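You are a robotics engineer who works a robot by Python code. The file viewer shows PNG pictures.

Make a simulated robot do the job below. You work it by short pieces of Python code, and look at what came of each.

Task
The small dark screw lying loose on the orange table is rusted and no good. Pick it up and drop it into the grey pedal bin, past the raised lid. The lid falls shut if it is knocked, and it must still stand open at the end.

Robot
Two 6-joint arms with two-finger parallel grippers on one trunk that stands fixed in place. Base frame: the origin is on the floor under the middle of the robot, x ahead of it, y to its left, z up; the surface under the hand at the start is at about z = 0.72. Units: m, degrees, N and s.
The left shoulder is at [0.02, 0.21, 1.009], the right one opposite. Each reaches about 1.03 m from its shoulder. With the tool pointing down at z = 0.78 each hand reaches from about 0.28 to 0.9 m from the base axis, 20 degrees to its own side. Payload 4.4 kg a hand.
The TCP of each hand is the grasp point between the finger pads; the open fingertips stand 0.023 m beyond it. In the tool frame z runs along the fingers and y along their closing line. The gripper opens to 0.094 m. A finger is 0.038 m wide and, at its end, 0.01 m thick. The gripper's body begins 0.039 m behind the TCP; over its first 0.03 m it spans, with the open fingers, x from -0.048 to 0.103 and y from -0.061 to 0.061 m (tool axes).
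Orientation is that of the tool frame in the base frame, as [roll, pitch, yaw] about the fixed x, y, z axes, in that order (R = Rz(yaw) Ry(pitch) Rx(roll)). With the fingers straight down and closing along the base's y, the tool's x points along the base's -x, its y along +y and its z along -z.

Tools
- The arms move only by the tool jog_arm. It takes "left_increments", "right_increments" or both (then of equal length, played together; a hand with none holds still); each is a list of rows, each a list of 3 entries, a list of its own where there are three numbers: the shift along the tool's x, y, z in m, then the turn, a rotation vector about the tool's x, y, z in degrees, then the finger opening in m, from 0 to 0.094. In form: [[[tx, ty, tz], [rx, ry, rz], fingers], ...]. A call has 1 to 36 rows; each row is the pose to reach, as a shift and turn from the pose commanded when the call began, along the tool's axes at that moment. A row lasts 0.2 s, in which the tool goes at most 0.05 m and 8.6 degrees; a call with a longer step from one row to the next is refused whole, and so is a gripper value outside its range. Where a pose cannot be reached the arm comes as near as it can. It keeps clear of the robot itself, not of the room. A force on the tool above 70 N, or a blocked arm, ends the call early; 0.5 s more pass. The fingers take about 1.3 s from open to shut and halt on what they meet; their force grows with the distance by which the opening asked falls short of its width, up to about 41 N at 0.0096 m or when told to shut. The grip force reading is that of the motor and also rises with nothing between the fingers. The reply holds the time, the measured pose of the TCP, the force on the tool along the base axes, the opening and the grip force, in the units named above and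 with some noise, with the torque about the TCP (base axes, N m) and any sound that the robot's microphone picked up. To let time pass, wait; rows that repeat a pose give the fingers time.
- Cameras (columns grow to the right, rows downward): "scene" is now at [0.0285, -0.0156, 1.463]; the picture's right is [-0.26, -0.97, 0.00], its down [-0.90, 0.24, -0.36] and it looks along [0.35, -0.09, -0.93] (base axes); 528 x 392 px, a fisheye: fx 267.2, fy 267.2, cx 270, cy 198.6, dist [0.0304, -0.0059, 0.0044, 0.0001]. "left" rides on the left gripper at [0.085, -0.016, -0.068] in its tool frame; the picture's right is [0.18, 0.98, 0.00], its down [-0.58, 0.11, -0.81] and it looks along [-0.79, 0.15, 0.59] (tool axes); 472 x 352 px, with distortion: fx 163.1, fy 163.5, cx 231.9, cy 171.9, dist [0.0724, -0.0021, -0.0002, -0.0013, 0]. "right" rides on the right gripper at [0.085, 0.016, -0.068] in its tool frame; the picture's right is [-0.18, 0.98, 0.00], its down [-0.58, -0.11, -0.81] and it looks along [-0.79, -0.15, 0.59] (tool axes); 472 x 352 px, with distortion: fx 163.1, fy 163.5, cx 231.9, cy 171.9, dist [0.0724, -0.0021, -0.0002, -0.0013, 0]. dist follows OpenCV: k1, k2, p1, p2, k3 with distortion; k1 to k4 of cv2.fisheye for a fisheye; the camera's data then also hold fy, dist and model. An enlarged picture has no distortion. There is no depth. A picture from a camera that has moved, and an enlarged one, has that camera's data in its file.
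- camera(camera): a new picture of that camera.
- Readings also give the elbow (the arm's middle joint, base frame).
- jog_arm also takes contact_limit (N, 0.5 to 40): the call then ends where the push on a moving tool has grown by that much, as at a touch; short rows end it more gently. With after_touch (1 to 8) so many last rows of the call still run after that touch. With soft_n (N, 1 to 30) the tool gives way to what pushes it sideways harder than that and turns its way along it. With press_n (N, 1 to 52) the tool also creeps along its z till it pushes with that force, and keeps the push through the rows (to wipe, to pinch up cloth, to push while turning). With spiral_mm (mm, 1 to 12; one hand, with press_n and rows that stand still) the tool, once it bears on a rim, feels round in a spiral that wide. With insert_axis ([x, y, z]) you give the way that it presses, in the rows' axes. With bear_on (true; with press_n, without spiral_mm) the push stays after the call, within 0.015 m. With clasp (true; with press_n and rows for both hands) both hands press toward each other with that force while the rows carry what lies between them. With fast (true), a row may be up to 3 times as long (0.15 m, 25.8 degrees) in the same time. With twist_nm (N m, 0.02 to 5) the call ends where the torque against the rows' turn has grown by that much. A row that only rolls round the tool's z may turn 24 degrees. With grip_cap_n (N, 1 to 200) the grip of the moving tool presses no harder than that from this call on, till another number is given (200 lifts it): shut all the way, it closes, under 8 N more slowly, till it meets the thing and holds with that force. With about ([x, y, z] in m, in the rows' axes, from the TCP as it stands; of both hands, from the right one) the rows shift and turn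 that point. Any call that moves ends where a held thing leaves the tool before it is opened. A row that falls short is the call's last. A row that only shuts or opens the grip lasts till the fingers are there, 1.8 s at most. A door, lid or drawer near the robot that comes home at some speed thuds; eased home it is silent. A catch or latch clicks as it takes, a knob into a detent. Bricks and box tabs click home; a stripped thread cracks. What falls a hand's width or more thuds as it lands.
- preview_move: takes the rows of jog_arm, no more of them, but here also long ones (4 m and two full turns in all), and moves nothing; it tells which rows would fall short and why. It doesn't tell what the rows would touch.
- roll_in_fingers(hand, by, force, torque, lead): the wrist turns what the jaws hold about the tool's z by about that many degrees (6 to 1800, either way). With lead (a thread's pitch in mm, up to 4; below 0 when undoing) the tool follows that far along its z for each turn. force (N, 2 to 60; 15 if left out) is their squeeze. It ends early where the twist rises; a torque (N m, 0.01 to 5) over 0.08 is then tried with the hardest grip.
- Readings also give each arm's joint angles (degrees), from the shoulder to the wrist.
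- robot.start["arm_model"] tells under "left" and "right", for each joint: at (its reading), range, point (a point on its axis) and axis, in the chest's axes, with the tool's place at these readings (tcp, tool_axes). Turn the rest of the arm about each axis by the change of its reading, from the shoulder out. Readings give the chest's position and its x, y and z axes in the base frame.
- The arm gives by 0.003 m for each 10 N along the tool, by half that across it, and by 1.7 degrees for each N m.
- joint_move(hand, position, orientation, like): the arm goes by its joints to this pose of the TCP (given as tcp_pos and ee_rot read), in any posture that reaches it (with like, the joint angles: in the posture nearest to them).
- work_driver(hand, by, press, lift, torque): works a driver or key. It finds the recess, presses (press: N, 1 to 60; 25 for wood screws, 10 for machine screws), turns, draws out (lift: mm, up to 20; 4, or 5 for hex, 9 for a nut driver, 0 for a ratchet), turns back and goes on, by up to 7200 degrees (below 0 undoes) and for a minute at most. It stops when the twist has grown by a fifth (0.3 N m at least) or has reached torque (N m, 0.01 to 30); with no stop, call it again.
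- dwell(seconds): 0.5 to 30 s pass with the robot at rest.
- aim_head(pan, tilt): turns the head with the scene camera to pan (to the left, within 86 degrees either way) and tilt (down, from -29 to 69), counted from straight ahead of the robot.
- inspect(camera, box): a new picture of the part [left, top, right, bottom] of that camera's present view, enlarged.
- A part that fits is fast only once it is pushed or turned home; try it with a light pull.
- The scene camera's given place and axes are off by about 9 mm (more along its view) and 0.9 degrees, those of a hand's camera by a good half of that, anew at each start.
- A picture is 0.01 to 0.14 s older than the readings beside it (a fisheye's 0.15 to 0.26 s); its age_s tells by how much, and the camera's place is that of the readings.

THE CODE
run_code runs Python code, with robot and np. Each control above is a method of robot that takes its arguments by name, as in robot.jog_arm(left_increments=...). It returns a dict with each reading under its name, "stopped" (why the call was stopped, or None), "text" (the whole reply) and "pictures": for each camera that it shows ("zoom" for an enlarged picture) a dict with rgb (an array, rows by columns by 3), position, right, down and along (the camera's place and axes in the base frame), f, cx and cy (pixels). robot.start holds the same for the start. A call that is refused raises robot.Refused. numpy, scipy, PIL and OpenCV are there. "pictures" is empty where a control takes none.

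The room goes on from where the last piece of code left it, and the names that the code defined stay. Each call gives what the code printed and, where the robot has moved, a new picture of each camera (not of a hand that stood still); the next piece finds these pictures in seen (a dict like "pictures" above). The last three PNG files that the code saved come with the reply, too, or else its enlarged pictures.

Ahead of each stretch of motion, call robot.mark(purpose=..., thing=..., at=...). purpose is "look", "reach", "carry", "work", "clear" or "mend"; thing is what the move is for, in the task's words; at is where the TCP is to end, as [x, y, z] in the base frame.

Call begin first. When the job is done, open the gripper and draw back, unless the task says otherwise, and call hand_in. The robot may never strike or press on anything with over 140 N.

Request:
begin()

```text
The code runs in /workdir/runs/start0.
time_s: 0.0
left_tcp_pos: [0.5938, 0.2048, 0.9932]
left_ee_rot: [180.0, -0.1, -179.9]
left_contact_force: [-0.3, -0.2, 0.2]
left_ft_torque: [0.01, 0.0, 0.06]
left_gripper_width: 0.094
left_finger_force: 0.1
left_joint angles: [-12.2, 30.9, 0.0, 107.9, -26.4, 48.8, 31.1]
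left_elbow: [0.288, 0.2852, 1.3842]
right_tcp_pos: [0.6206, -0.2961, 0.989]
right_ee_rot: [180.0, 0.0, 180.0]
right_contact_force: [0.8, 0.5, -0.4]
right_ft_torque: [-0.02, 0.03, 0.0]
right_gripper_width: 0.094
right_finger_force: 0.0
right_joint angles: [-3.3, 31.4, 0.0, 101.8, -26.1, 51.0, 20.6]
right_elbow: [0.2976, -0.3268, 1.3712]
chest position: [0.0006, -0.0006, 1.0093]
chest axes: [[1.0, 0.0, 0.0], [0.0, 1.0, 0.0], [0.0, 0.0, 1.0]]
head pan, tilt: [-14.9, 68.8]
at 0 s; pictures: scene, right, left
```

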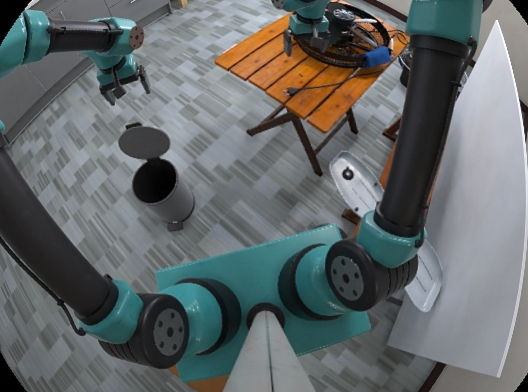

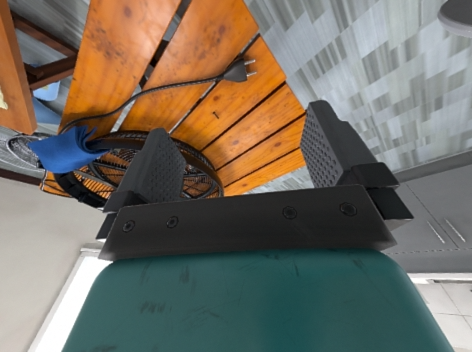

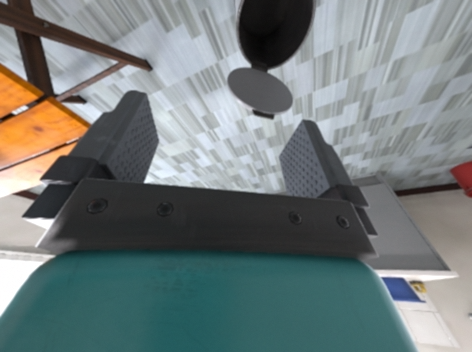

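```python
from PIL import Image
import cv2
print(robot.start.keys())
for k,p in robot.start['pictures'].items():
    print(k,{a:b for a,b in p.items() if a!='rgb'})
print(robot.start['arm_model'])
def save(p,n): Image.fromarray(p['rgb']).save(n)
r=robot.inspect(camera='scene',box=[205,0,405,150]); z1=r['pictures']['zoom']; print(r['text']); print({a:b for a,b in z1.items() if a!='rgb'}, z1['rgb'].shape)
r=robot.inspect(camera='right',box=[140,40,320,200]); z2=r['pictures']['zoom']
r=robot.inspect(camera='scene',box=[100,110,220,240]); z3=r['pictures']['zoom']
```

```text
dict_keys(['stopped', 'text', 'time_s', 'left_tcp_pos', 'left_ee_rot', 'left_contact_force', 'left_ft_torque', 'left_gripper_width', 'left_finger_force', 'left_joint angles', 'left_elbow', 'right_tcp_pos', 'right_ee_rot', 'right_contact_force', 'right_ft_torque', 'right_gripper_width', 'right_finger_force', 'right_joint angles', 'right_elbow', 'chest position', 'chest axes', 'head pan, tilt', 'pictures', 'arm_model'])
scene {'position': array([ 0.0285, -0.0156,  1.463 ]), 'right': array([-0.2574, -0.9663,  0.    ]), 'down': array([-0.9006,  0.2399, -0.3624]), 'along': array([ 0.3502, -0.0933, -0.932 ]), 'f': 267.2, 'cx': 270.0, 'cy': 198.6, 'fy': 267.2, 'dist': array([ 0.0304, -0.0059,  0.0044,  0.0001]), 'model': 'fisheye', 'age_s': 0.189}
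right {'position': array([ 0.5346, -0.2795,  1.0559]), 'right': array([ 0.1832,  0.9831, -0.001 ]), 'down': array([ 0.5828, -0.1079,  0.8054]), 'along': array([ 0.7917, -0.1482, -0.5928]), 'f': 163.1, 'cx': 231.9, 'cy': 171.9, 'fy': 163.5, 'dist': array([ 0.0724, -0.0021, -0.0002, -0.0013,  0.    ]), 'model': 'radial', 'age_s': 0.047}
left {'position': array([0.509 , 0.1889, 1.0617]), 'right': array([-0.1817,  0.9834, -0.0015]), 'down': array([0.5817, 0.1087, 0.8061]), 'along': array([ 0.7929,  0.1456, -0.5917]), 'f': 163.1, 'cx': 231.9, 'cy': 171.9, 'fy': 163.5, 'dist': array([ 0.0724, -0.0021, -0.0002, -0.0013,  0.    ]), 'model': 'radial', 'age_s': 0.045}
{'left': {'at': [-12.23, 30.87, 0.0, 107.91, -26.44, 48.8, 31.13], 'range': [[-129.0, 129.0], [-84.0, 118.0], [0.0, 0.0], [2.0, 147.0], [-164.0, 164.0], [-115.0, 115.0], [-172.0, 172.0]], 'point': [[0.02, 0.1484, -0.1677], [0.02, 0.2096, 0.0], [0.0904, 0.2366, 0.1183], [0.2889, 0.2853, 0.3772], [0.3954, 0.2423, 0.3268], [0.5941, 0.2048, 0.1608], [0.5941, 0.2047, 0.0908]], 'axis': [[0.0, 0.3429, 0.9394], [0.2118, 0.9181, -0.3351], [0.0, 0.0, 0.0], [0.2118, 0.9181, -0.3351], [-0.644, 0.389, 0.6587], [0.517, 0.856, -0.0001], [0.0001, 0.0001, 1.0]], 'slides': [False, False, False, False, False, False, False], 'tcp': [0.5941, 0.2047, -0.0162], 'tool_axes': [[-1.0, 0.0, 0.0001], [0.0, 1.0, -0.0001], [-0.0001, -0.0001, -1.0]]}, 'right': {'at': [-3.3, 31.4, 0.0, 101.81, -26.11, 51.04, 20.65], 'range': [[-129.0, 129.0], [-84.0, 118.0], [0.0, 0.0], [2.0, 147.0], [-164.0, 164.0], [-115.0, 115.0], [-172.0, 172.0]], 'point': [[0.02, -0.1484, -0.1677], [0.02, -0.2096, 0.0], [0.093, -0.2467, 0.1139], [0.2982, -0.3241, 0.3603], [0.4125, -0.3003, 0.3144], [0.6206, -0.2974, 0.1561], [0.6206, -0.2973, 0.0861]], 'axis': [[0.0, 0.3429, -0.9394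], [-0.0576, 0.9378, 0.3423], [0.0, 0.0, 0.0], [-0.0576, 0.9378, 0.3423], [0.7276, 0.2742, -0.6288], [-0.3526, 0.9358, 0.0001], [0.0, 0.0001, -1.0]], 'slides': [False, False, False, False, False, False, False], 'tcp': [0.6206, -0.2973, -0.0209], 'tool_axes': [[-1.0, 0.0, 0.0], [0.0, 1.0, 0.0001], [0.0, 0.0001, -1.0]]}}
2.01 times; it has an f, cx and cy of its own
{'position': array([ 0.0285, -0.0156,  1.463 ]), 'right': array([-0.2574, -0.9663,  0.    ]), 'down': array([-0.9006,  0.2399, -0.3624]), 'along': array([ 0.3502, -0.0933, -0.932 ]), 'f': 538.4, 'cx': 162.0, 'cy': 582.5, 'age_s': 0.189} (528, 528, 3)
at 0 s; pictures: 002_zoom.png, 003_zoom.png, 004_zoom.png
```

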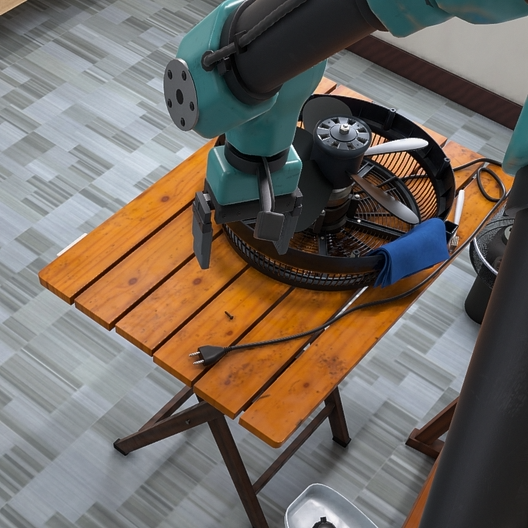

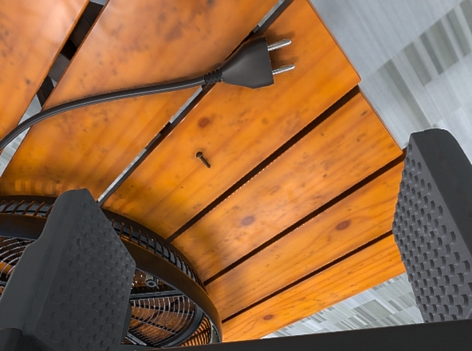

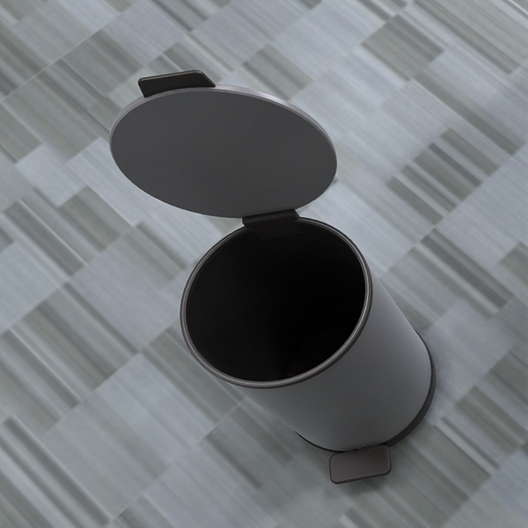

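```python
def info(p): return {a:b for a,b in p.items() if a!='rgb'}
def ray(p,u,v):
    if 'dist' in p:
        K=np.array([[p['f'],0,p['cx']],[0,p.get('fy',p['f']),p['cy']],[0,0,1.]])
        pt=np.array([[[u,v]]],float)
        if p['model']=='fisheye': x,y=cv2.fisheye.undistortPoints(pt,K,np.array(p['dist'],float))[0,0]
        else: x,y=cv2.undistortPointsIter(pt,K,np.array(p['dist'],float),None,None,(3,100,1e-9))[0,0]
    else: x,y=(u-p['cx'])/p['f'],(v-p['cy'])/p['f']
    d=p['along']+x*p['right']+y*p['down']
    return np.array(p['position']),d/np.linalg.norm(d)
def onz(p,u,v,z):
    o,d=ray(p,u,v); return o+d*(z-o[2])/d[2]
def tri(rs):
    A=np.zeros((3,3));b=np.zeros(3)
    for o,d in rs:
        M=np.eye(3)-np.outer(d,d);A+=M;b+=M@o
    x=np.linalg.solve(A,b)
    return x,[np.linalg.norm(np.cross(x-o,d)) for o,d in rs]
def proj(p,X):
    X=np.atleast_2d(X).astype(float)-p['position']
    c=np.stack([X@p['right'],X@p['down'],X@p['along']],1)
    if 'dist' in p:
        K=np.array([[p['f'],0,p['cx']],[0,p.get('fy',p['f']),p['cy']],[0,0,1.]])
        if p['model']=='fisheye': return cv2.fisheye.projectPoints(c[None],np.zeros(3),np.zeros(3),K,np.array(p['dist'],float))[0][0]
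        return cv2.projectPoints(c,np.zeros(3),np.zeros(3),K,np.array(p['dist'],float))[0][:,0]
    return np.stack([p['cx']+p['f']*c[:,0]/c[:,2],p['cy']+p['f']*c[:,1]/c[:,2]],1)
print(info(z2)); print(info(z3))
S,e=tri([ray(z1,229,315),ray(z2,203,159)]);print(S,e)
print(onz(z1,229,315,.72),onz(z2,203,159,.72))
P0=robot.start['pictures']
u,v=proj(P0['scene'],onz(z1,229,315,.72))[0];print(u,v)
zs=robot.inspect(camera='scene',box=[u-25,v-25,u+25,v+25])['pictures']['zoom']
u,v=proj(P0['right'],onz(z2,203,159,.72))[0];print(u,v)
zr=robot.inspect(camera='right',box=[u-25,v-25,u+25,v+25])['pictures']['zoom']
zl=robot.inspect(camera='left',box=[190,0,350,130])['pictures']['zoom']
for z in (zs,zr,zl): print(info(z), z['rgb'].shape)
```

```text
{'position': array([ 0.5346, -0.2795,  1.0559]), 'right': array([ 0.1832,  0.9831, -0.001 ]), 'down': array([ 0.5828, -0.1079,  0.8054]), 'along': array([ 0.7917, -0.1482, -0.5928]), 'f': 371.3, 'cx': 239.6, 'cy': 287.1, 'age_s': 0.047}
{'position': array([ 0.0285, -0.0156,  1.463 ]), 'right': array([-0.2574, -0.9663,  0.    ]), 'down': array([-0.9006,  0.2399, -0.3624]), 'along': array([ 0.3502, -0.0933, -0.932 ]), 'f': 919.7, 'cx': 699.7, 'cy': 363.3, 'age_s': 0.189}
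[ 0.73904808 -0.33930832  0.75691769] [np.float64(0.013834627097075137), np.float64(0.013834627097075343)]
[ 0.78501777 -0.34438367  0.72      ] [ 0.75552173 -0.35970876  0.72      ]
300.9354418352632 75.10275415177149
215.63815988627454 114.94813377408039
{'position': array([ 0.0285, -0.0156,  1.463 ]), 'right': array([-0.2574, -0.9663,  0.    ]), 'down': array([-0.9006,  0.2399, -0.3624]), 'along': array([ 0.3502, -0.0933, -0.932 ]), 'f': 1969.7, 'cx': 9.6, 'cy': 1257.2, 'age_s': 0.189} (528, 528, 3)
{'position': array([ 0.5346, -0.2795,  1.0559]), 'right': array([ 0.1832,  0.9831, -0.001 ]), 'down': array([ 0.5828, -0.1079,  0.8054]), 'along': array([ 0.7917, -0.1482, -0.5928]), 'f': 1176.0, 'cx': 352.4, 'cy': 579.2, 'age_s': 0.047} (351, 472, 3)
{'position': array([0.509 , 0.1889, 1.0617]), 'right': array([-0.1817,  0.9834, -0.0015]), 'down': array([0.5817, 0.1087, 0.8061]), 'along': array([ 0.7929,  0.1456, -0.5917]), 'f': 477.7, 'cx': 129.7, 'cy': 468.7, 'age_s': 0.045} (351, 472, 3)
at 0 s; pictures: 005_zoom.png, 006_zoom.png, 007_zoom.png
```

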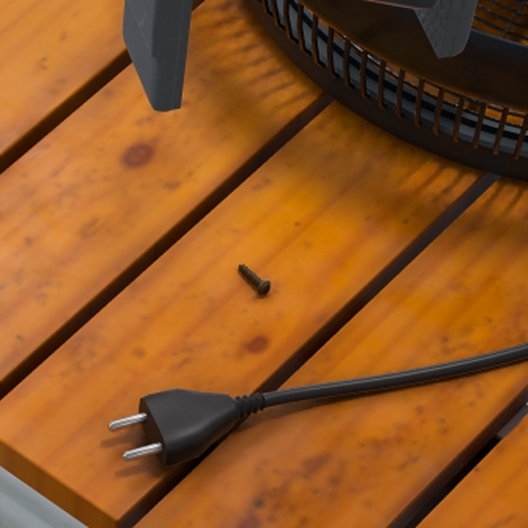

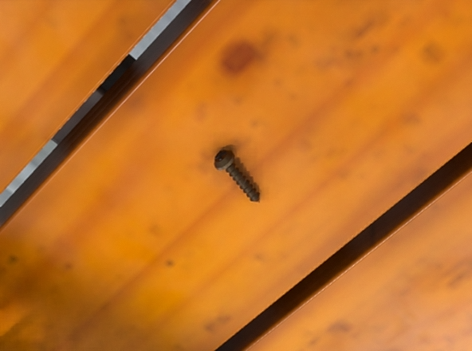

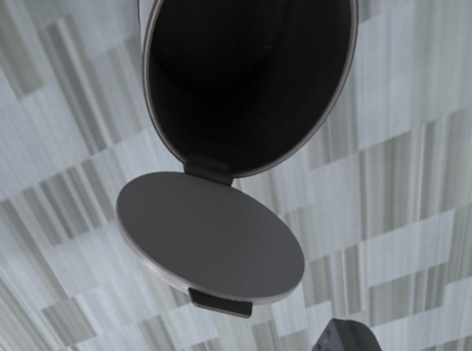

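```python
np.set_printoptions(precision=4,suppress=True)
for z in (.70,.72,.74):
    h=onz(zr,224,158,z+.003);t=onz(zr,257,201,z+.002);print('hand',z,h,t,np.linalg.norm(t-h),np.degrees(np.arctan2(*(t-h)[1::-1])))
    h=onz(zs,264,288,z+.003);t=onz(zs,239,265,z+.002);print('scene',z,h,t,np.linalg.norm(t-h),np.degrees(np.arctan2(*(t-h)[1::-1])))
print('hinge',tri([ray(z3,271,219),ray(zl,208,176)]))
print('tab',tri([ray(z3,171,75),ray(zl,221,311)]))
print('lid side1',tri([ray(z3,110,138),ray(zl,304,267)]))
print('lid side2',tri([ray(z3,337,168),ray(zl,116,203)]))
rim_s=[(181,315),(190,275),(215,243),(241,227),(300,219),(340,233),(364,261),(372,295),(363,332),(335,364),(300,381),(260,388),(220,378),(192,352)]
rim_l=[(155,0),(145,40),(143,80),(152,120),(180,160),(240,178),(280,160),(320,122),(347,75),(358,20)]
def circ(P):
    A=np.c_[2*P[:,:2],np.ones(len(P))];s=np.linalg.lstsq(A,(P[:,:2]**2).sum(1),rcond=None)[0]
    r=np.sqrt(s[2]+s[0]**2+s[1]**2);return s[:2],r,np.std(np.linalg.norm(P[:,:2]-s[:2],axis=1))
for z in (.2,.25,.3,.35,.4,.45):
    print(z,circ(np.array([onz(z3,u,v,z) for u,v in rim_s])),circ(np.array([onz(zl,u,v,z) for u,v in rim_l])))
print('base',circ(np.array([onz(z3,u,v,0.005) for u,v in [(419,332),(433,360),(436,385),(427,413),(405,436),(330,451),(300,437)]])))
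za=robot.inspect(camera='right',box=[380,0,472,80])['pictures']['zoom']
zb=robot.inspect(camera='scene',box=[310,20,420,130])['pictures']['zoom']
zc=robot.inspect(camera='right',box=[0,0,260,220])['pictures']['zoom']
```

```text
hand 0.7 [ 0.7601 -0.3664  0.703 ] [ 0.7795 -0.3598  0.702 ] 0.020543399655008128 18.66869172178212
scene 0.7 [ 0.795  -0.3546  0.703 ] [ 0.8143 -0.3473  0.702 ] 0.020675155814672868 20.543065205828757
hand 0.72 [ 0.7473 -0.3614  0.723 ] [ 0.7657 -0.3553  0.722 ] 0.019414990174958097 18.595596593411987
scene 0.72 [ 0.7748 -0.3456  0.723 ] [ 0.7937 -0.3386  0.722 ] 0.020153766979280414 20.485347408120873
hand 0.74 [ 0.7345 -0.3565  0.743 ] [ 0.7518 -0.3507  0.742 ] 0.018286791120870564 18.51345588214626
scene 0.74 [ 0.7546 -0.3367  0.743 ] [ 0.773  -0.3299  0.742 ] 0.01963243294127013 20.42455631406535
hinge (array([0.7225, 0.3312, 0.4773]), [np.float64(0.01405848430380277), np.float64(0.014058484303802682)])
tab (array([0.7048, 0.3058, 0.7583]), [np.float64(0.01246538355081915), np.float64(0.01246538355081926)])
lid side1 (array([0.7029, 0.3938, 0.6868]), [np.float64(0.018738387061410816), np.float64(0.018738387061410865)])
lid side2 (array([0.7383, 0.23  , 0.5351]), [np.float64(0.015973251864501093), np.float64(0.01597325186450118)])
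0.2 (array([0.7681, 0.4505]), np.float64(0.14333601212585456), np.float64(0.003029093609461046)) (array([0.6824, 0.3871]), np.float64(0.1468725006450906), np.float64(0.001444673609203252))
0.25 (array([0.7388, 0.432 ]), np.float64(0.13766158567590173), np.float64(0.002909176997843424)) (array([0.6724, 0.3756]), np.float64(0.13835024808358073), np.float64(0.0013608466619360758))
0.3 (array([0.7095, 0.4136]), np.float64(0.1319871592259474), np.float64(0.002789260386225799)) (array([0.6623, 0.3641]), np.float64(0.12982799552206511), np.float64(0.001277019714668827))
0.35 (array([0.6803, 0.3951]), np.float64(0.1263127327759915), np.float64(0.002669343774608163)) (array([0.6522, 0.3526]), np.float64(0.12130574296055698), np.float64(0.001193192767401607))
0.4 (array([0.651 , 0.3767]), np.float64(0.12063830632603581), np.float64(0.0025494271629905555)) (array([0.6422, 0.3411]), np.float64(0.11278349039904227), np.float64(0.0011093658201344096))
0.45 (array([0.6217, 0.3582]), np.float64(0.11496387987608284), np.float64(0.002429510551372968)) (array([0.6321, 0.3296]), np.float64(0.10426123783753118), np.float64(0.0010255388728671537))
base (array([0.6899, 0.4002]), np.float64(0.12728310518191327), np.float64(0.0019283022217304537))
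at 0 s; pictures: 008_zoom.png, 009_zoom.png, 010_zoom.png
```

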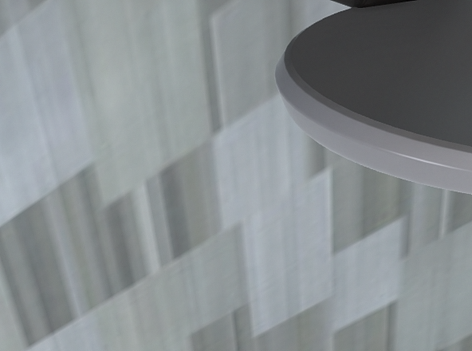

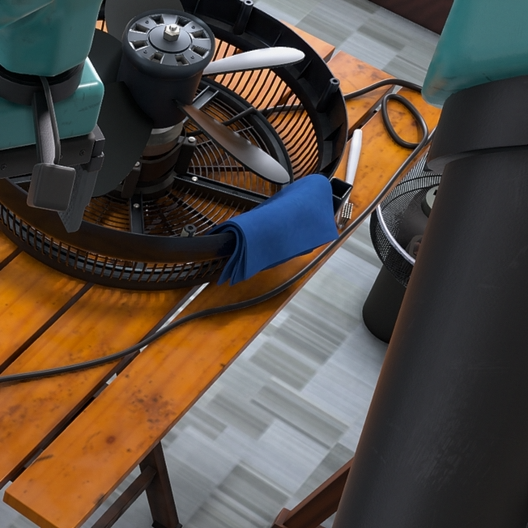

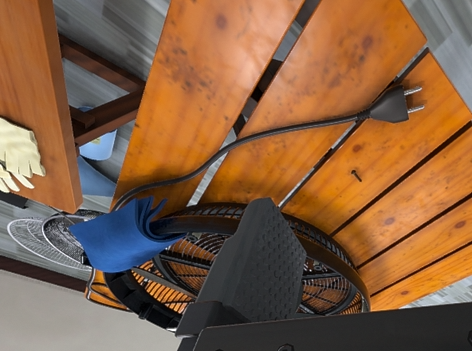

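```python
from scipy.spatial.transform import Rotation as Ro, Slerp
for z in (.72,.74):
    P=np.array([onz(z1,u,v,z) for u,v in [(224,236),(250,266),(290,285),(330,290),(372,285)]]);print(P,circ(P))
for z in (.77,.80):
    P=np.array([onz(z1,u,v,z) for u,v in [(232,222),(260,245),(300,257),(340,259),(380,255),(455,190),(440,150),(400,112)]]);c=circ(P);print(c,np.linalg.norm(c[0]-[.785,-.342])-c[1])
print('table corners',[onz(z1,u,v,.72) for u,v in [(39,275),(278,440)]])
for z in (.75,.78,.81):
    P=np.array([onz(zc,u,v,z) for u,v in [(170,222),(205,218),(240,219),(300,235),(330,255),(355,283),(366,305)]]);print(z,circ(P),np.linalg.norm(P[:,:2]-[.756,-.358],axis=1))

cur={'p':np.array([0.6206,-0.2961,0.989]),'R':Ro.from_euler('xyz',[180,0,180],degrees=True)}
def rows_for(poses):
    R=cur['R'];out=[]
    for p,Rn,w in poses:
        out.append([R.inv().apply(np.array(p)-cur['p']).tolist(),(R.inv()*Rn).as_rotvec(degrees=True).tolist(),float(w)])
    return out
def down(yaw,tilt=0):
    return Ro.from_euler('z',yaw,degrees=True)*Ro.from_euler('y',-tilt,degrees=True)*Ro.from_euler('xyz',[180,0,180],degrees=True)
print(down(40,30).as_matrix())
for tgt in [([.61,.34,.55],down(35,35)),([.61,.34,.52],down(35,25)),([.61,.34,.6],down(20,15)),([.61,.34,.6],down(20,0))]:
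    r=robot.preview_move(right_increments=rows_for([([.745,-.362,.83],down(19),.035),([.756,-.358,.744],down(19),.035),([.74,-.35,.82],down(19),.0),([.6,0.05,.78],down(25,10),.0),(tgt[0],tgt[1],0)]))
    print(r['text'])
```

```text
[[ 0.9856 -0.3973  0.72  ]
 [ 0.8941 -0.421   0.72  ]
 [ 0.8272 -0.4782  0.72  ]
 [ 0.7958 -0.5464  0.72  ]
 [ 0.7874 -0.6276  0.72  ]] (array([ 0.9916, -0.6019]), np.float64(0.20506098291273384), np.float64(0.0008587613045566457))
[[ 0.9599 -0.387   0.74  ]
 [ 0.8708 -0.4101  0.74  ]
 [ 0.8057 -0.4657  0.74  ]
 [ 0.7751 -0.5321  0.74  ]
 [ 0.767  -0.6112  0.74  ]] (array([ 0.9657, -0.5861]), np.float64(0.199541171797991), np.float64(0.0008356452532899542))
(array([ 1.0504, -0.62  ]), np.float64(0.24992354666755326), np.float64(0.004223956126953616)) 0.13444122339936962
(array([ 1.0062, -0.5938]), np.float64(0.2391043455131134), np.float64(0.004041100883362529)) 0.09607639119428393
table corners [array([ 0.9748, -0.0254,  0.72  ]), array([ 0.5023, -0.34  ,  0.72  ])]
0.75 (array([ 0.9852, -0.635 ]), np.float64(0.22480285013290596), np.float64(0.004957517316093969)) [0.2931 0.2353 0.1862 0.131  0.1496 0.2271 0.3156]
0.78 (array([ 0.941 , -0.6001]), np.float64(0.2027561502179418), np.float64(0.004471327321053719)) [0.257  0.2048 0.1592 0.1012 0.1126 0.1818 0.2619]
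0.81 (array([ 0.8968, -0.5652]), np.float64(0.180709450302982), np.float64(0.003985137326013387)) [0.2234 0.1773 0.136  0.075  0.0761 0.1366 0.2083]
[[-0.6634 -0.6428  0.383 ]
 [-0.5567  0.766   0.3214]
 [-0.5     0.     -0.866 ]]
every row is in reach
every row is in reach
every row is in reach
every row is in reach
at 0 s; pictures: scene
```

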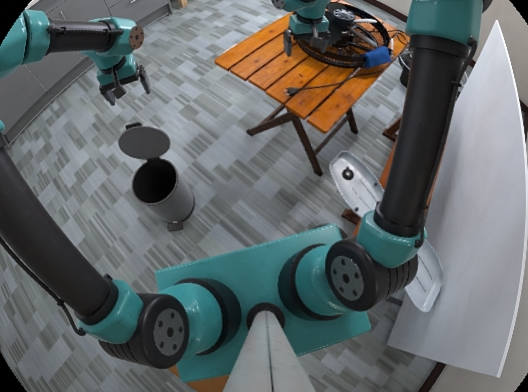

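```python
for z in (.84,.88,.90,.92,.95):
    print(z,onz(z1,343,133,z),onz(z1,428,143,z),onz(z1,418,220,z))
zd=robot.inspect(camera='scene',box=[295,0,375,80])['pictures']['zoom']
ze=robot.inspect(camera='right',box=[150,120,250,205])['pictures']['zoom']
```

```text
0.84 [ 1.0337 -0.6277  0.84  ] [ 0.9669 -0.7663  0.84  ] [ 0.7839 -0.6624  0.84  ]
0.88 [ 0.9691 -0.5884  0.88  ] [ 0.9066 -0.7181  0.88  ] [ 0.7354 -0.6209  0.88  ]
0.9 [ 0.9369 -0.5688  0.9   ] [ 0.8765 -0.694   0.9   ] [ 0.7111 -0.6001  0.9   ]
0.92 [ 0.9046 -0.5491  0.92  ] [ 0.8464 -0.6699  0.92  ] [ 0.6869 -0.5793  0.92  ]
0.95 [ 0.8562 -0.5196  0.95  ] [ 0.8012 -0.6337  0.95  ] [ 0.6505 -0.5482  0.95  ]
at 0 s; pictures: 016_zoom.png, 017_zoom.png
```

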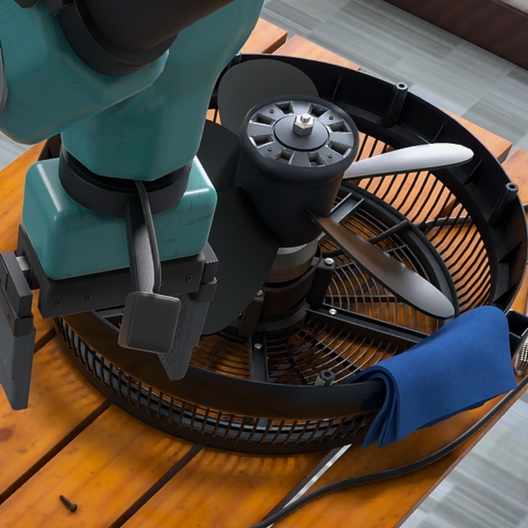

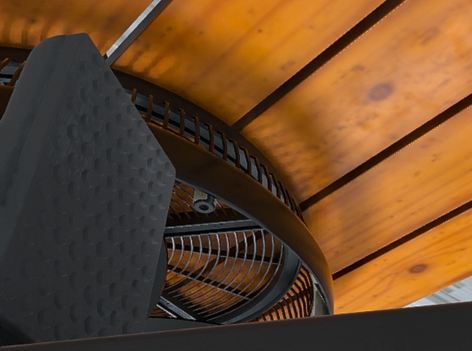

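```python
cur['w']=0.094
def ease(n):
    t=np.arange(1,n+1)/n; return (1-np.cos(np.pi*t))/2
def line(p,R,w,n):
    sl=Slerp([0,1],Ro.concatenate([cur['R'],R]))
    return [(cur['p']+(np.array(p)-cur['p'])*s,sl(min(s,1)),cur['w']+(w-cur['w'])*s) for s in ease(n)]
def run(poses,**k):
    r=robot.jog_arm(right_increments=rows_for(poses),**k)
    if r['stopped']:
        cur['p']=np.array(r['right_tcp_pos']);cur['R']=Ro.from_euler('xyz',r['right_ee_rot'],degrees=True)
    else:
        cur['p']=np.array(poses[-1][0]);cur['R']=poses[-1][1]
    cur['w']=poses[-1][2]
    print('\n'.join(l for l in r['text'].split('\n') if not l.startswith(('left_','chest'))))
    return r
robot.mark(purpose='reach',thing='small dark screw',at=[.756,-.358,.744])
r=run(line([.755,-.358,.815],down(19),.034,9))
pr1=robot.camera(camera='right')['pictures']['right']
u,v=proj(pr1,[.756,-.358,.722])[0];print(u,v)
zr1=robot.inspect(camera='right',box=[u-35,v-30,u+35,v+30])['pictures']['zoom'];print(info(zr1))
zs1=robot.inspect(camera='scene',box=[270,25,345,100])['pictures']['zoom'];print(info(zs1))
```

```text
time_s: 2.5
right_tcp_pos: [0.7551, -0.3594, 0.8122]
right_ee_rot: [179.8, 0.2, -161.1]
right_contact_force: [-0.3, -0.3, -0.3]
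right_ft_torque: [0.03, 0.01, 0.01]
right_gripper_width: 0.0332
right_finger_force: 0.0
right_joint angles: [6.6, 57.5, 0.0, 72.7, -26.1, 50.3, -8.6]
right_elbow: [0.4324, -0.3299, 1.1965]
right joints allow a turn about the tool's z of: [180.0, -160.0]
head pan, tilt: [-14.9, 68.8]
233.1757575392491 95.7340988648261
{'position': array([ 0.6687, -0.3722,  0.8789]), 'right': array([-0.1442,  0.9895,  0.001 ]), 'down': array([0.5811, 0.0838, 0.8096]), 'along': array([ 0.801 ,  0.1173, -0.5871]), 'f': 998.1, 'cx': 227.9, 'cy': 630.2, 'age_s': 0.036}
{'position': array([ 0.0285, -0.0156,  1.463 ]), 'right': array([-0.2574, -0.9663,  0.    ]), 'down': array([-0.9006,  0.2399, -0.3624]), 'along': array([ 0.3502, -0.0933, -0.932 ]), 'f': 1372.2, 'cx': 35.6, 'cy': 1056.4, 'age_s': 0.211}
at 2 s; pictures: scene, right, 020_zoom.png, 021_zoom.png
```

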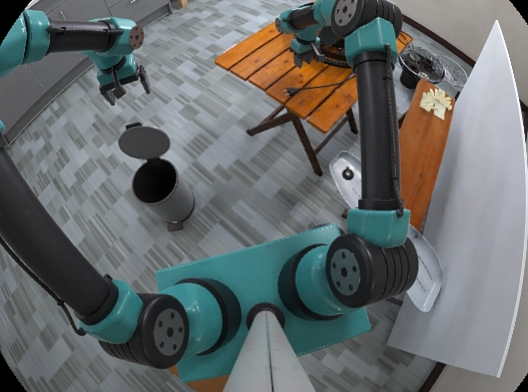

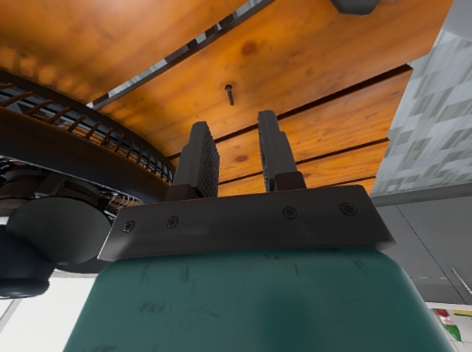

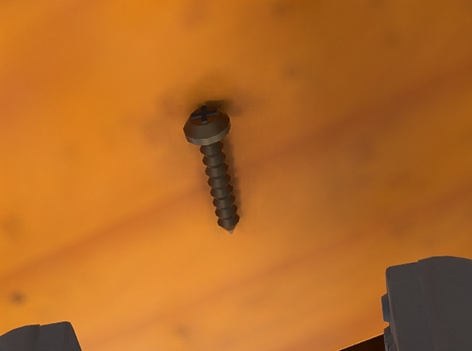

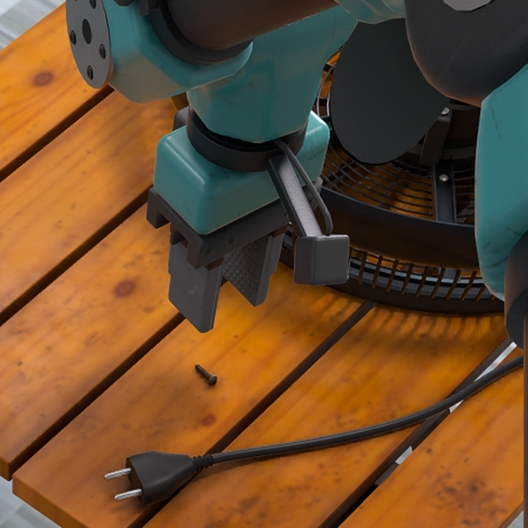

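```python
print(tri([ray(zr,222,157),ray(zr1,205,115)]),tri([ray(zr,257,201),ray(zr1,231,233)]))
print(tri([ray(zr,238,57),ray(pr1,250,47)]),tri([ray(ze,380,92),ray(pr1,242,158)]))
zw=robot.inspect(camera='right',box=[130,0,430,200])['pictures']['zoom']
zf=robot.inspect(camera='right',box=[165,95,305,200])['pictures']['zoom'];print(info(zf))
def ortho(p,z,x0=.66,x1=.92,y0=-.42,y1=-.16,res=.0005):
    xs=np.arange(x1,x0,-res);ys=np.arange(y1,y0,-res)
    X,Y=np.meshgrid(xs,ys,indexing='ij')
    uv=proj(p,np.c_[X.ravel(),Y.ravel(),np.full(X.size,z)]).reshape(*X.shape,2).astype(np.float32)
    return cv2.remap(p['rgb'],uv[...,0],uv[...,1],cv2.INTER_CUBIC)
a=ortho(z2,.72);b=ortho(zw,.72)
Image.fromarray(np.hstack([a,b,(a//2+b//2)])).save('o.png')
Image.fromarray(zf['rgb']).resize((944,702),Image.BICUBIC).save('f.png')
Image.fromarray(zw['rgb']).resize((944,702),Image.BICUBIC).save('w.png')
for z in (.715,.72,.725):
    h=onz(zr1,205,115,z+.004);t=onz(zr1,231,233,z+.002);print(z,h,t,(h+t)/2,np.linalg.norm(t-h),np.degrees(np.arctan2(*(t-h)[1::-1])))
```

```text
(array([ 0.7507, -0.3637,  0.7163]), [np.float64(0.0003724059765818301), np.float64(0.0003724059765819873)]) (array([ 0.7704, -0.3567,  0.7157]), [np.float64(0.00036375697332532465), np.float64(0.00036375697332558925)])
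(array([ 0.7183, -0.3497,  0.7163]), [np.float64(0.0003625131635083585), np.float64(0.00036251316350857513)]) (array([ 0.8542, -0.3294,  0.7151]), [np.float64(2.2464802218894084e-05), np.float64(2.2464802218914016e-05)])
{'position': array([ 0.6687, -0.3722,  0.8789]), 'right': array([-0.1442,  0.9895,  0.001 ]), 'down': array([0.5811, 0.0838, 0.8096]), 'along': array([ 0.801 ,  0.1173, -0.5871]), 'f': 553.1, 'cx': 225.5, 'cy': 256.0, 'age_s': 0.036}
0.715 [ 0.7489 -0.364   0.719 ] [ 0.7701 -0.3567  0.717 ] [ 0.7595 -0.3604  0.718 ] 0.022445698680917236 19.13002511540637
0.72 [ 0.7464 -0.3643  0.724 ] [ 0.7669 -0.3572  0.722 ] [ 0.7567 -0.3607  0.723 ] 0.021788284861505323 19.11107226270466
0.725 [ 0.7439 -0.3645  0.729 ] [ 0.7638 -0.3577  0.727 ] [ 0.7539 -0.3611  0.728 ] 0.021131042220714606 19.09092992477734
at 2 s; pictures: o.png, f.png, w.png
```

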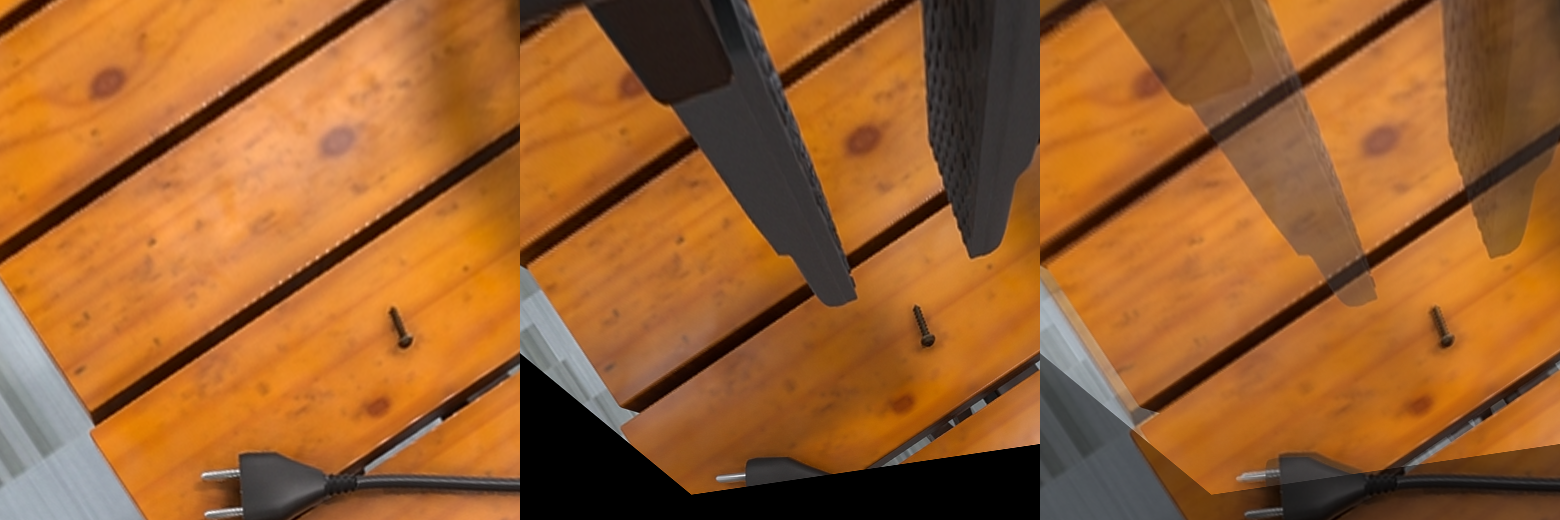

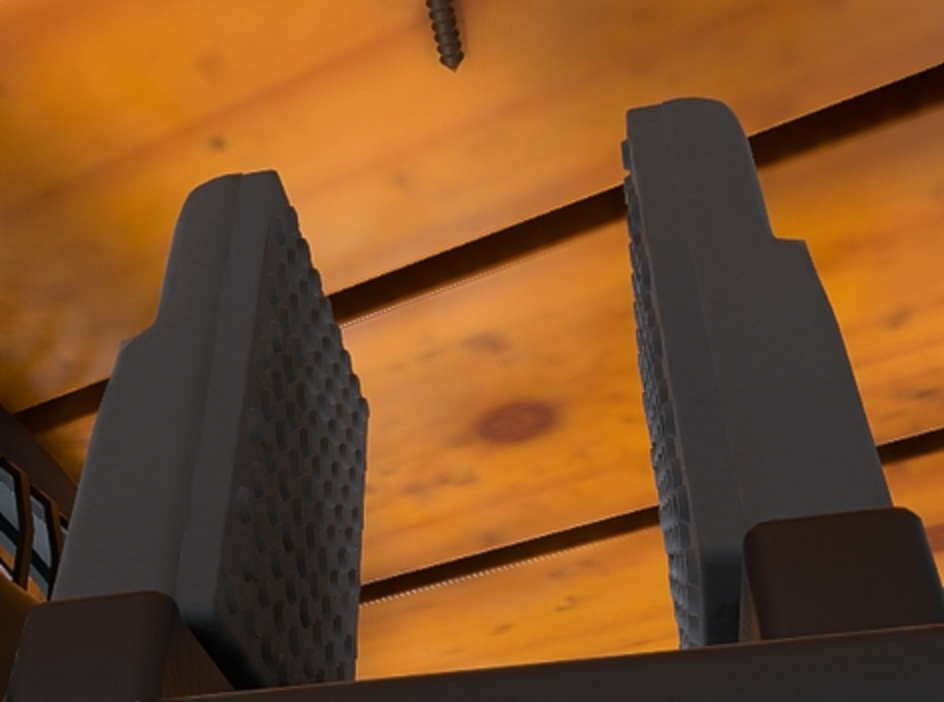

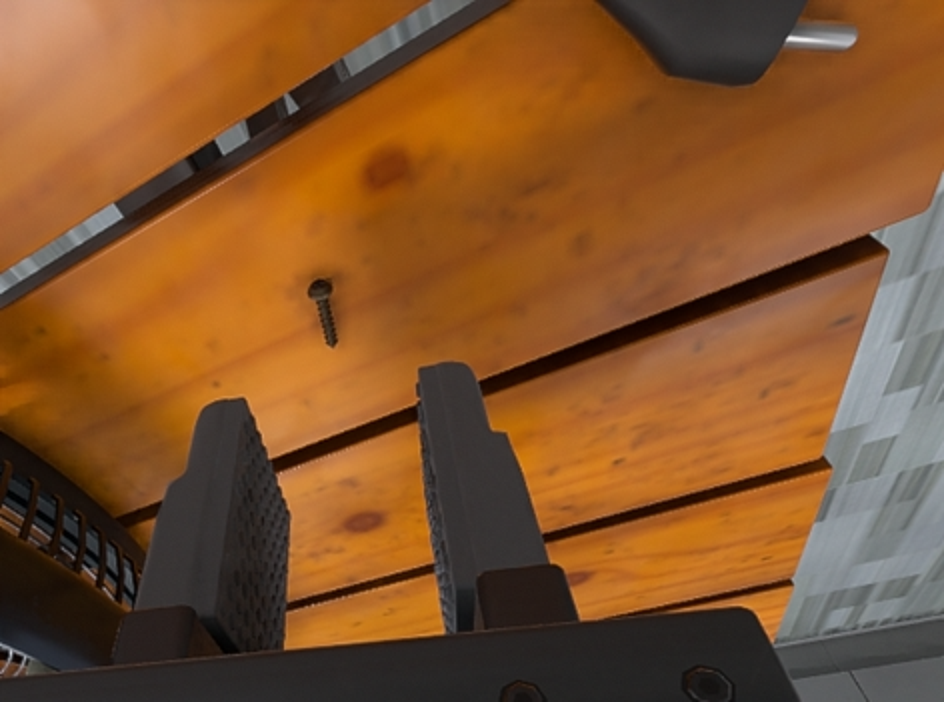

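```python
rr=robot.camera(camera='right'); print({k:v for k,v in rr.items() if k.startswith('right')})
tp=np.array(r['right_tcp_pos']);Rm=Ro.from_euler('xyz',r['right_ee_rot'],degrees=True)
print(Rm.inv().apply(zf['position']-tp))
for u,v in [(276,171),(627,110),(369,405)]:
    print(Rm.inv().apply(onz(zf,u/2,v/2,tp[2]-.023)-tp))
print('screw',Rm.inv().apply(np.array([.7595,-.3604,.718])-tp))
for z in (.77,.79,.80):
    print(z,[Rm.inv().apply(onz(pr1,u,v,z)-tp)[:2] for u,v in [(0,112),(60,128),(110,150),(150,175),(168,192)]])
```

```text
{}
[ 0.0857  0.0161 -0.0669]
[ 0.0228 -0.0132  0.0229]
[0.0233 0.0206 0.023 ]
[-0.0119 -0.0126  0.023 ]
screw [-0.0035 -0.0027  0.0942]
0.77 [array([ 0.0382, -0.1576]), array([ 0.0211, -0.1337]), array([-0.0067, -0.1165]), array([-0.0501, -0.105 ]), array([-0.0909, -0.1049])]
0.79 [array([ 0.0469, -0.1257]), array([ 0.0329, -0.1062]), array([ 0.0103, -0.0921]), array([-0.0252, -0.0828]), array([-0.0585, -0.0826])]
0.8 [array([ 0.0513, -0.1098]), array([ 0.0389, -0.0924]), array([ 0.0187, -0.08  ]), array([-0.0127, -0.0716]), array([-0.0422, -0.0715])]
at 2 s; pictures: none, as the robot has not moved
```

```python
zg=robot.inspect(camera='right',box=[0,60,200,240])['pictures']['zoom']
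Image.fromarray(zg['rgb']).resize((944,702),Image.BICUBIC).save('g.png')
Image.fromarray(ze['rgb']).resize((944,702),Image.BICUBIC).save('e.png')
ims=[]
for z in (.76,.775,.79,.805):
    a=ortho(P0['right'],z,.72,.98,-.54,-.34,.0007);b=ortho(pr1,z,.72,.98,-.54,-.34,.0007)
    ims.append(np.vstack([a,b]))
Image.fromarray((255*(np.hstack(ims)/255.)**.6).astype(np.uint8)).save('o.png')
```

```text
at 2 s; pictures: g.png, e.png, o.png
```

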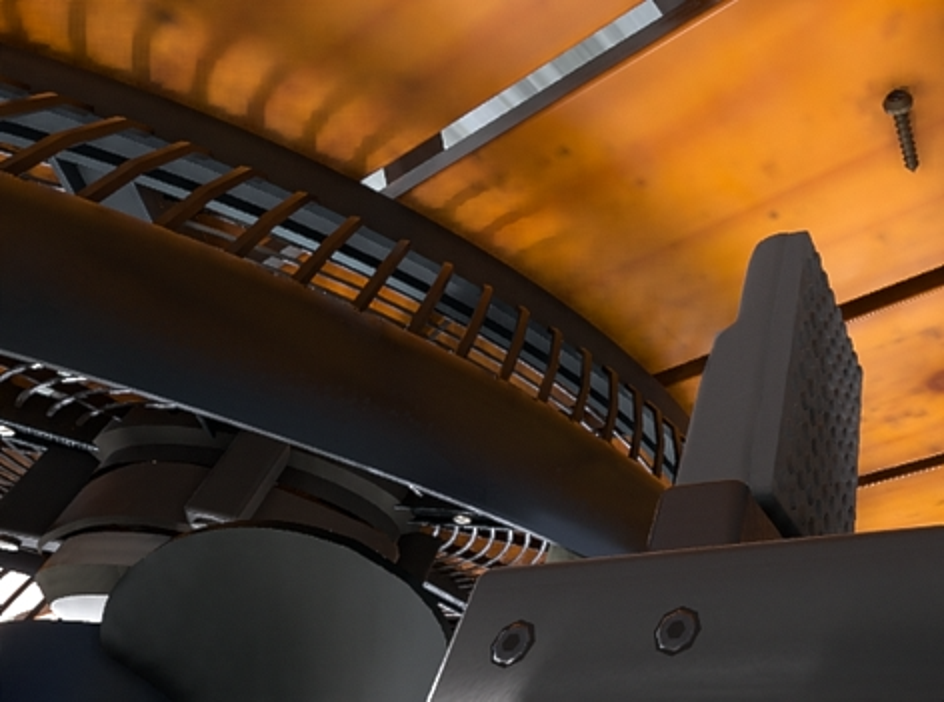

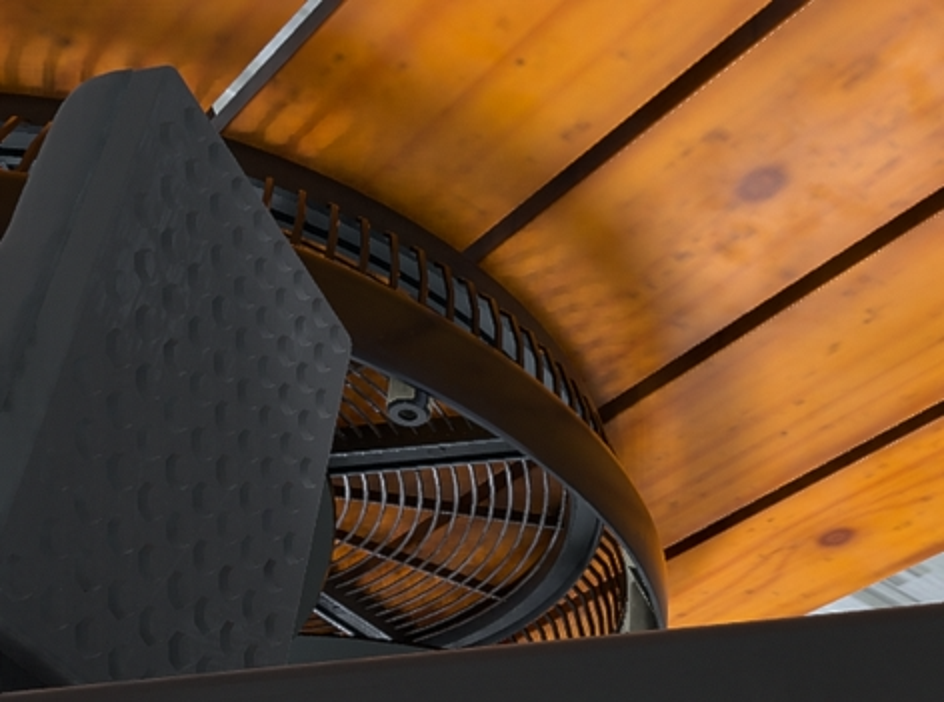

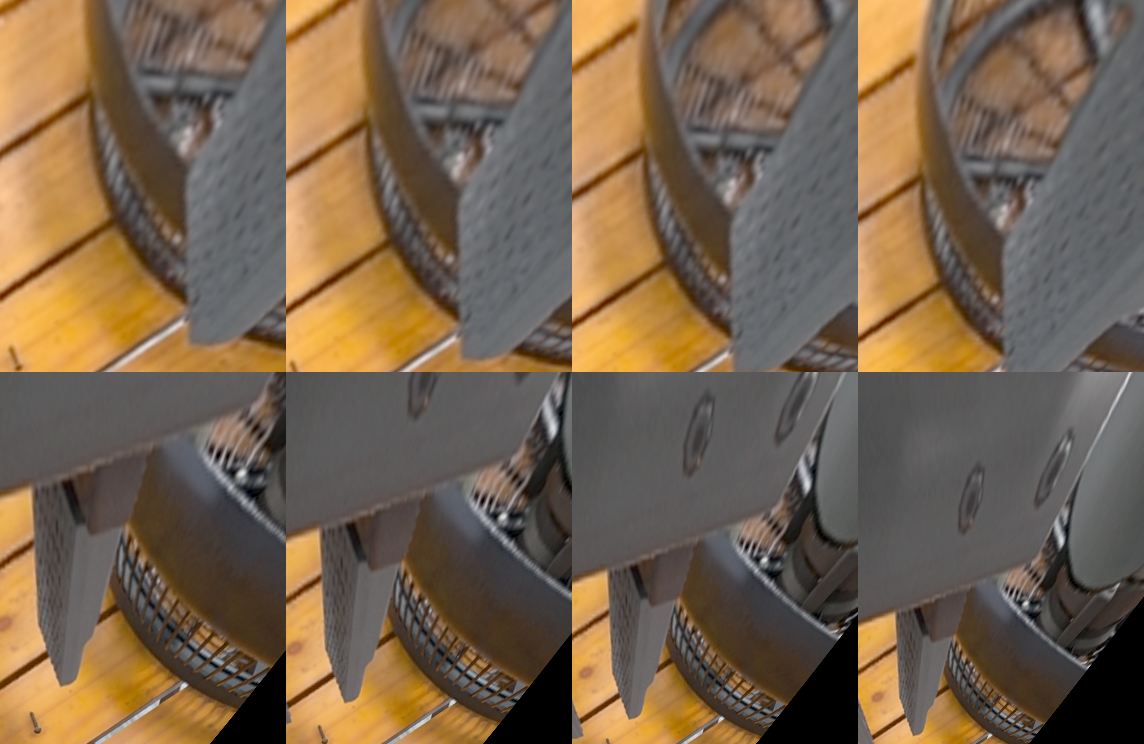

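```python
from scipy.optimize import least_squares
top=[(zg,u/2,v/2) for u,v in [(0,351),(150,394),(290,441),(420,488),(545,538)]]+[(ze,u/2,v/2) for u,v in [(352,355),(430,388),(500,432),(570,484),(620,540),(650,590)]]
low=[(zg,u/2,v/2) for u,v in [(0,172),(160,227),(300,285),(460,358),(580,426),(665,485)]]+[(ze,u/2,v/2) for u,v in [(10,172),(300,248),(395,289),(475,335),(560,400),(605,447)]]
for pts in (top,low):
    f=lambda q:[np.linalg.norm(onz(p,u,v,q[2])[:2]-q[:2])-q[3] for p,u,v in pts]
    s=least_squares(f,[.97,-.6,.8,.22]);print(s.x,np.std(s.fun))
    G=np.array([.7645,-.363,0])
    print([round(np.linalg.norm((G+down(19).apply([x,y,0]))[:2]-s.x[:2])-s.x[3],3) for x,y in [(0,0),(-.048,-.061),(-.035,-.052),(0,-.061)]])
```

```text
[ 0.9466 -0.6028  0.8114  0.2151] 0.00045633594794690786
[np.float64(0.086), np.float64(0.015), np.float64(0.026), np.float64(0.029)]
[ 0.9556 -0.6101  0.7743  0.2175] 0.0005676286427964231
[np.float64(0.095), np.float64(0.023), np.float64(0.035), np.float64(0.038)]
at 2 s; pictures: none, as the robot has not moved
```

```python
cur['p']=np.array([.7551,-.3594,.8125])
robot.mark(purpose='reach',thing='small dark screw',at=[.763,-.3635,.739])
r=run(line([.763,-.3635,.753],down(19),.028,5))
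pr2=robot.camera(camera='right')['pictures']['right']
zf2=robot.inspect(camera='right',box=[180,100,290,185])['pictures']['zoom'];print(info(zf2))
zs2=robot.inspect(camera='scene',box=[275,45,330,100])['pictures']['zoom']
Image.fromarray(zf2['rgb']).resize((944,702),Image.BICUBIC).save('f.png');save(zs2,'s.png')
```

```text
time_s: 4.0
right_tcp_pos: [0.7634, -0.3649, 0.7543]
right_ee_rot: [179.8, 0.2, -161.1]
right_contact_force: [-0.2, -0.4, 1.3]
right_ft_torque: [-0.02, 0.0, -0.02]
right_gripper_width: 0.0271
right_finger_force: 0.1
right_joint angles: [8.3, 63.2, 0.0, 68.8, -26.9, 48.1, -9.1]
right_elbow: [0.4497, -0.3295, 1.1503]
right joints allow a turn about the tool's z of: [180.0, -160.0]
head pan, tilt: [-14.9, 68.8]
{'position': array([ 0.677 , -0.3758,  0.8226]), 'right': array([-0.1446,  0.9895,  0.0026]), 'down': array([0.5826, 0.083 , 0.8085]), 'along': array([ 0.7998,  0.1184, -0.5884]), 'f': 682.8, 'cx': 222.9, 'cy': 296.1, 'age_s': 0.033}
at 4 s; pictures: scene, right, f.png, s.png
```

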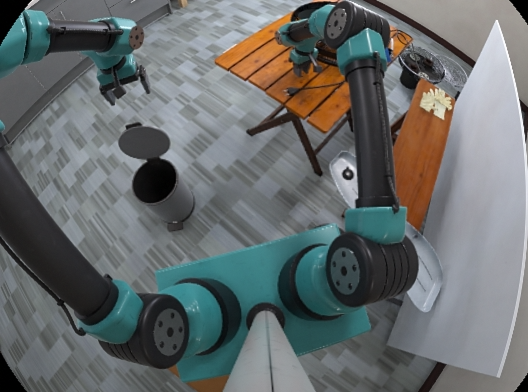

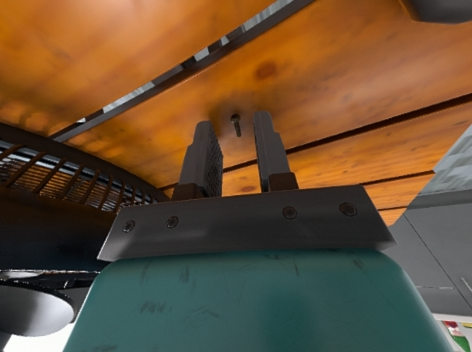

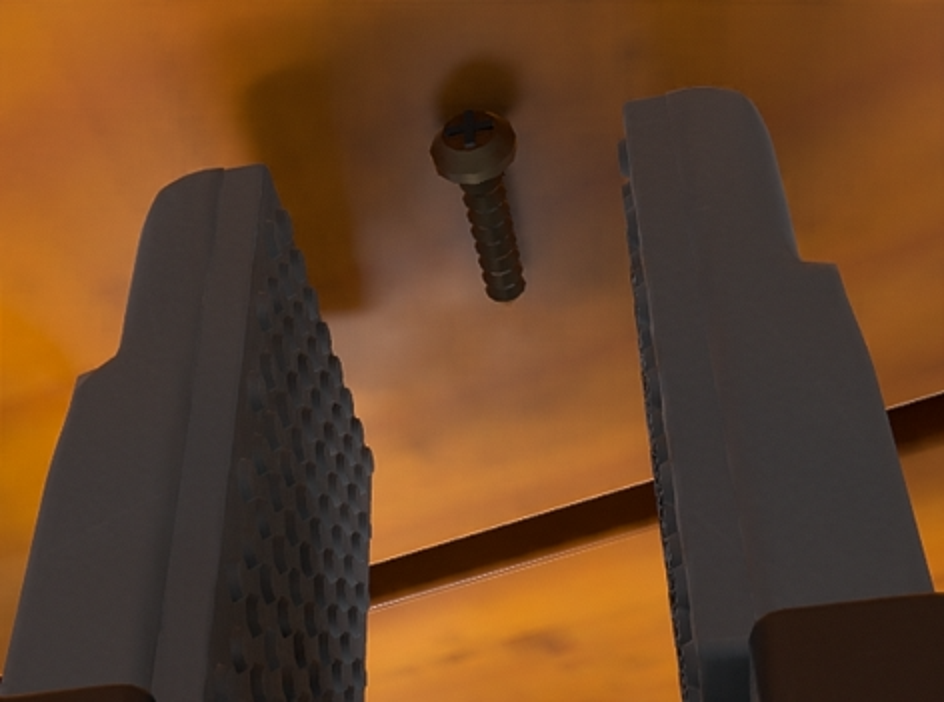

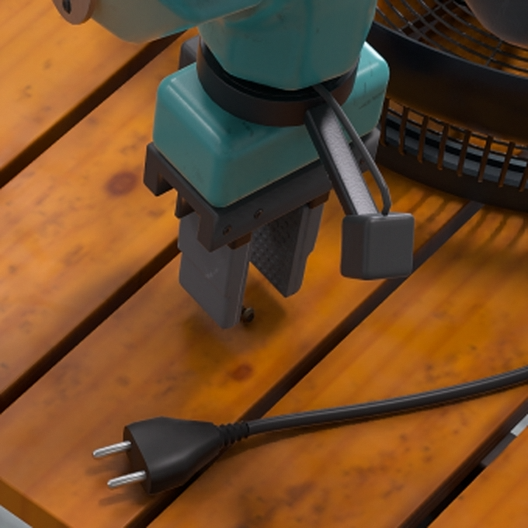

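```python
tp=np.array(r['right_tcp_pos']);Rm=Ro.from_euler('xyz',r['right_ee_rot'],degrees=True)
print(Rm.inv().apply(zf2['position']-tp))
H,e=tri([ray(zr1,204,113),ray(zf2,470/2,130/2)]);print(H,e,Rm.inv().apply(H-tp))
T=onz(zf2,507/2,298/2,H[2]-.003);print(T,Rm.inv().apply(T-tp))
print(tri([ray(pr1,250,47),ray(pr2,266,70)]))
for u,v in [(265,165),(624,103),(372,455)]:
    print(Rm.inv().apply(onz(zf2,u/2,v/2,tp[2]-.023)-tp))
```

```text
[ 0.085   0.0179 -0.0685]
[ 0.746  -0.364   0.7239] [np.float64(0.0005605692674384664), np.float64(0.0005605692674385278)] [0.0163 0.0064 0.0304]
[ 0.7661 -0.3565  0.7209] [-0.0052  0.007   0.0335]
(array([ 0.7164, -0.3505,  0.7212]), [np.float64(0.00014039971229404906), np.float64(0.00014039971229408706)])
[ 0.0214 -0.0087  0.0229]
[0.0217 0.0197 0.023 ]
[-0.0138 -0.0082  0.023 ]
at 4 s; pictures: none, as the robot has not moved
```

```python
p0=cur['p'].copy()
dz=[.003,.006]+list(np.arange(.008,.0231,.0015))
poses=[(p0+cur['R'].apply([.003*min(1,(i+1)/3),.001*min(1,(i+1)/3),d]),cur['R'],.028) for i,d in enumerate(dz)]
r=run(poses,contact_limit=3)
zf3=robot.inspect(camera='right',box=[180,100,290,185])['pictures']['zoom']
zs3=robot.inspect(camera='scene',box=[275,45,330,100])['pictures']['zoom']
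```

```text
time_s: 5.8
right_tcp_pos: [0.7599, -0.3639, 0.7433]
right_ee_rot: [179.8, 0.1, -161.1]
right_contact_force: [0.2, 0.1, 0.2]
right_ft_torque: [-0.01, 0.02, 0.03]
right_gripper_width: 0.0271
right_finger_force: 0.1
right_joint angles: [8.6, 63.7, 0.0, 69.8, -27.5, 46.8, -8.4]
right_elbow: [0.4526, -0.3297, 1.1466]
right joints allow a turn about the tool's z of: [180.0, -160.0]
head pan, tilt: [-14.9, 68.8]
stopped in row 7 (right hand): the force on the tool changed by as much as was asked; the commanded pose now lies on the row's line, as far along as the tool got
at 6 s; pictures: scene, right, 033_zoom.png, 034_zoom.png
```

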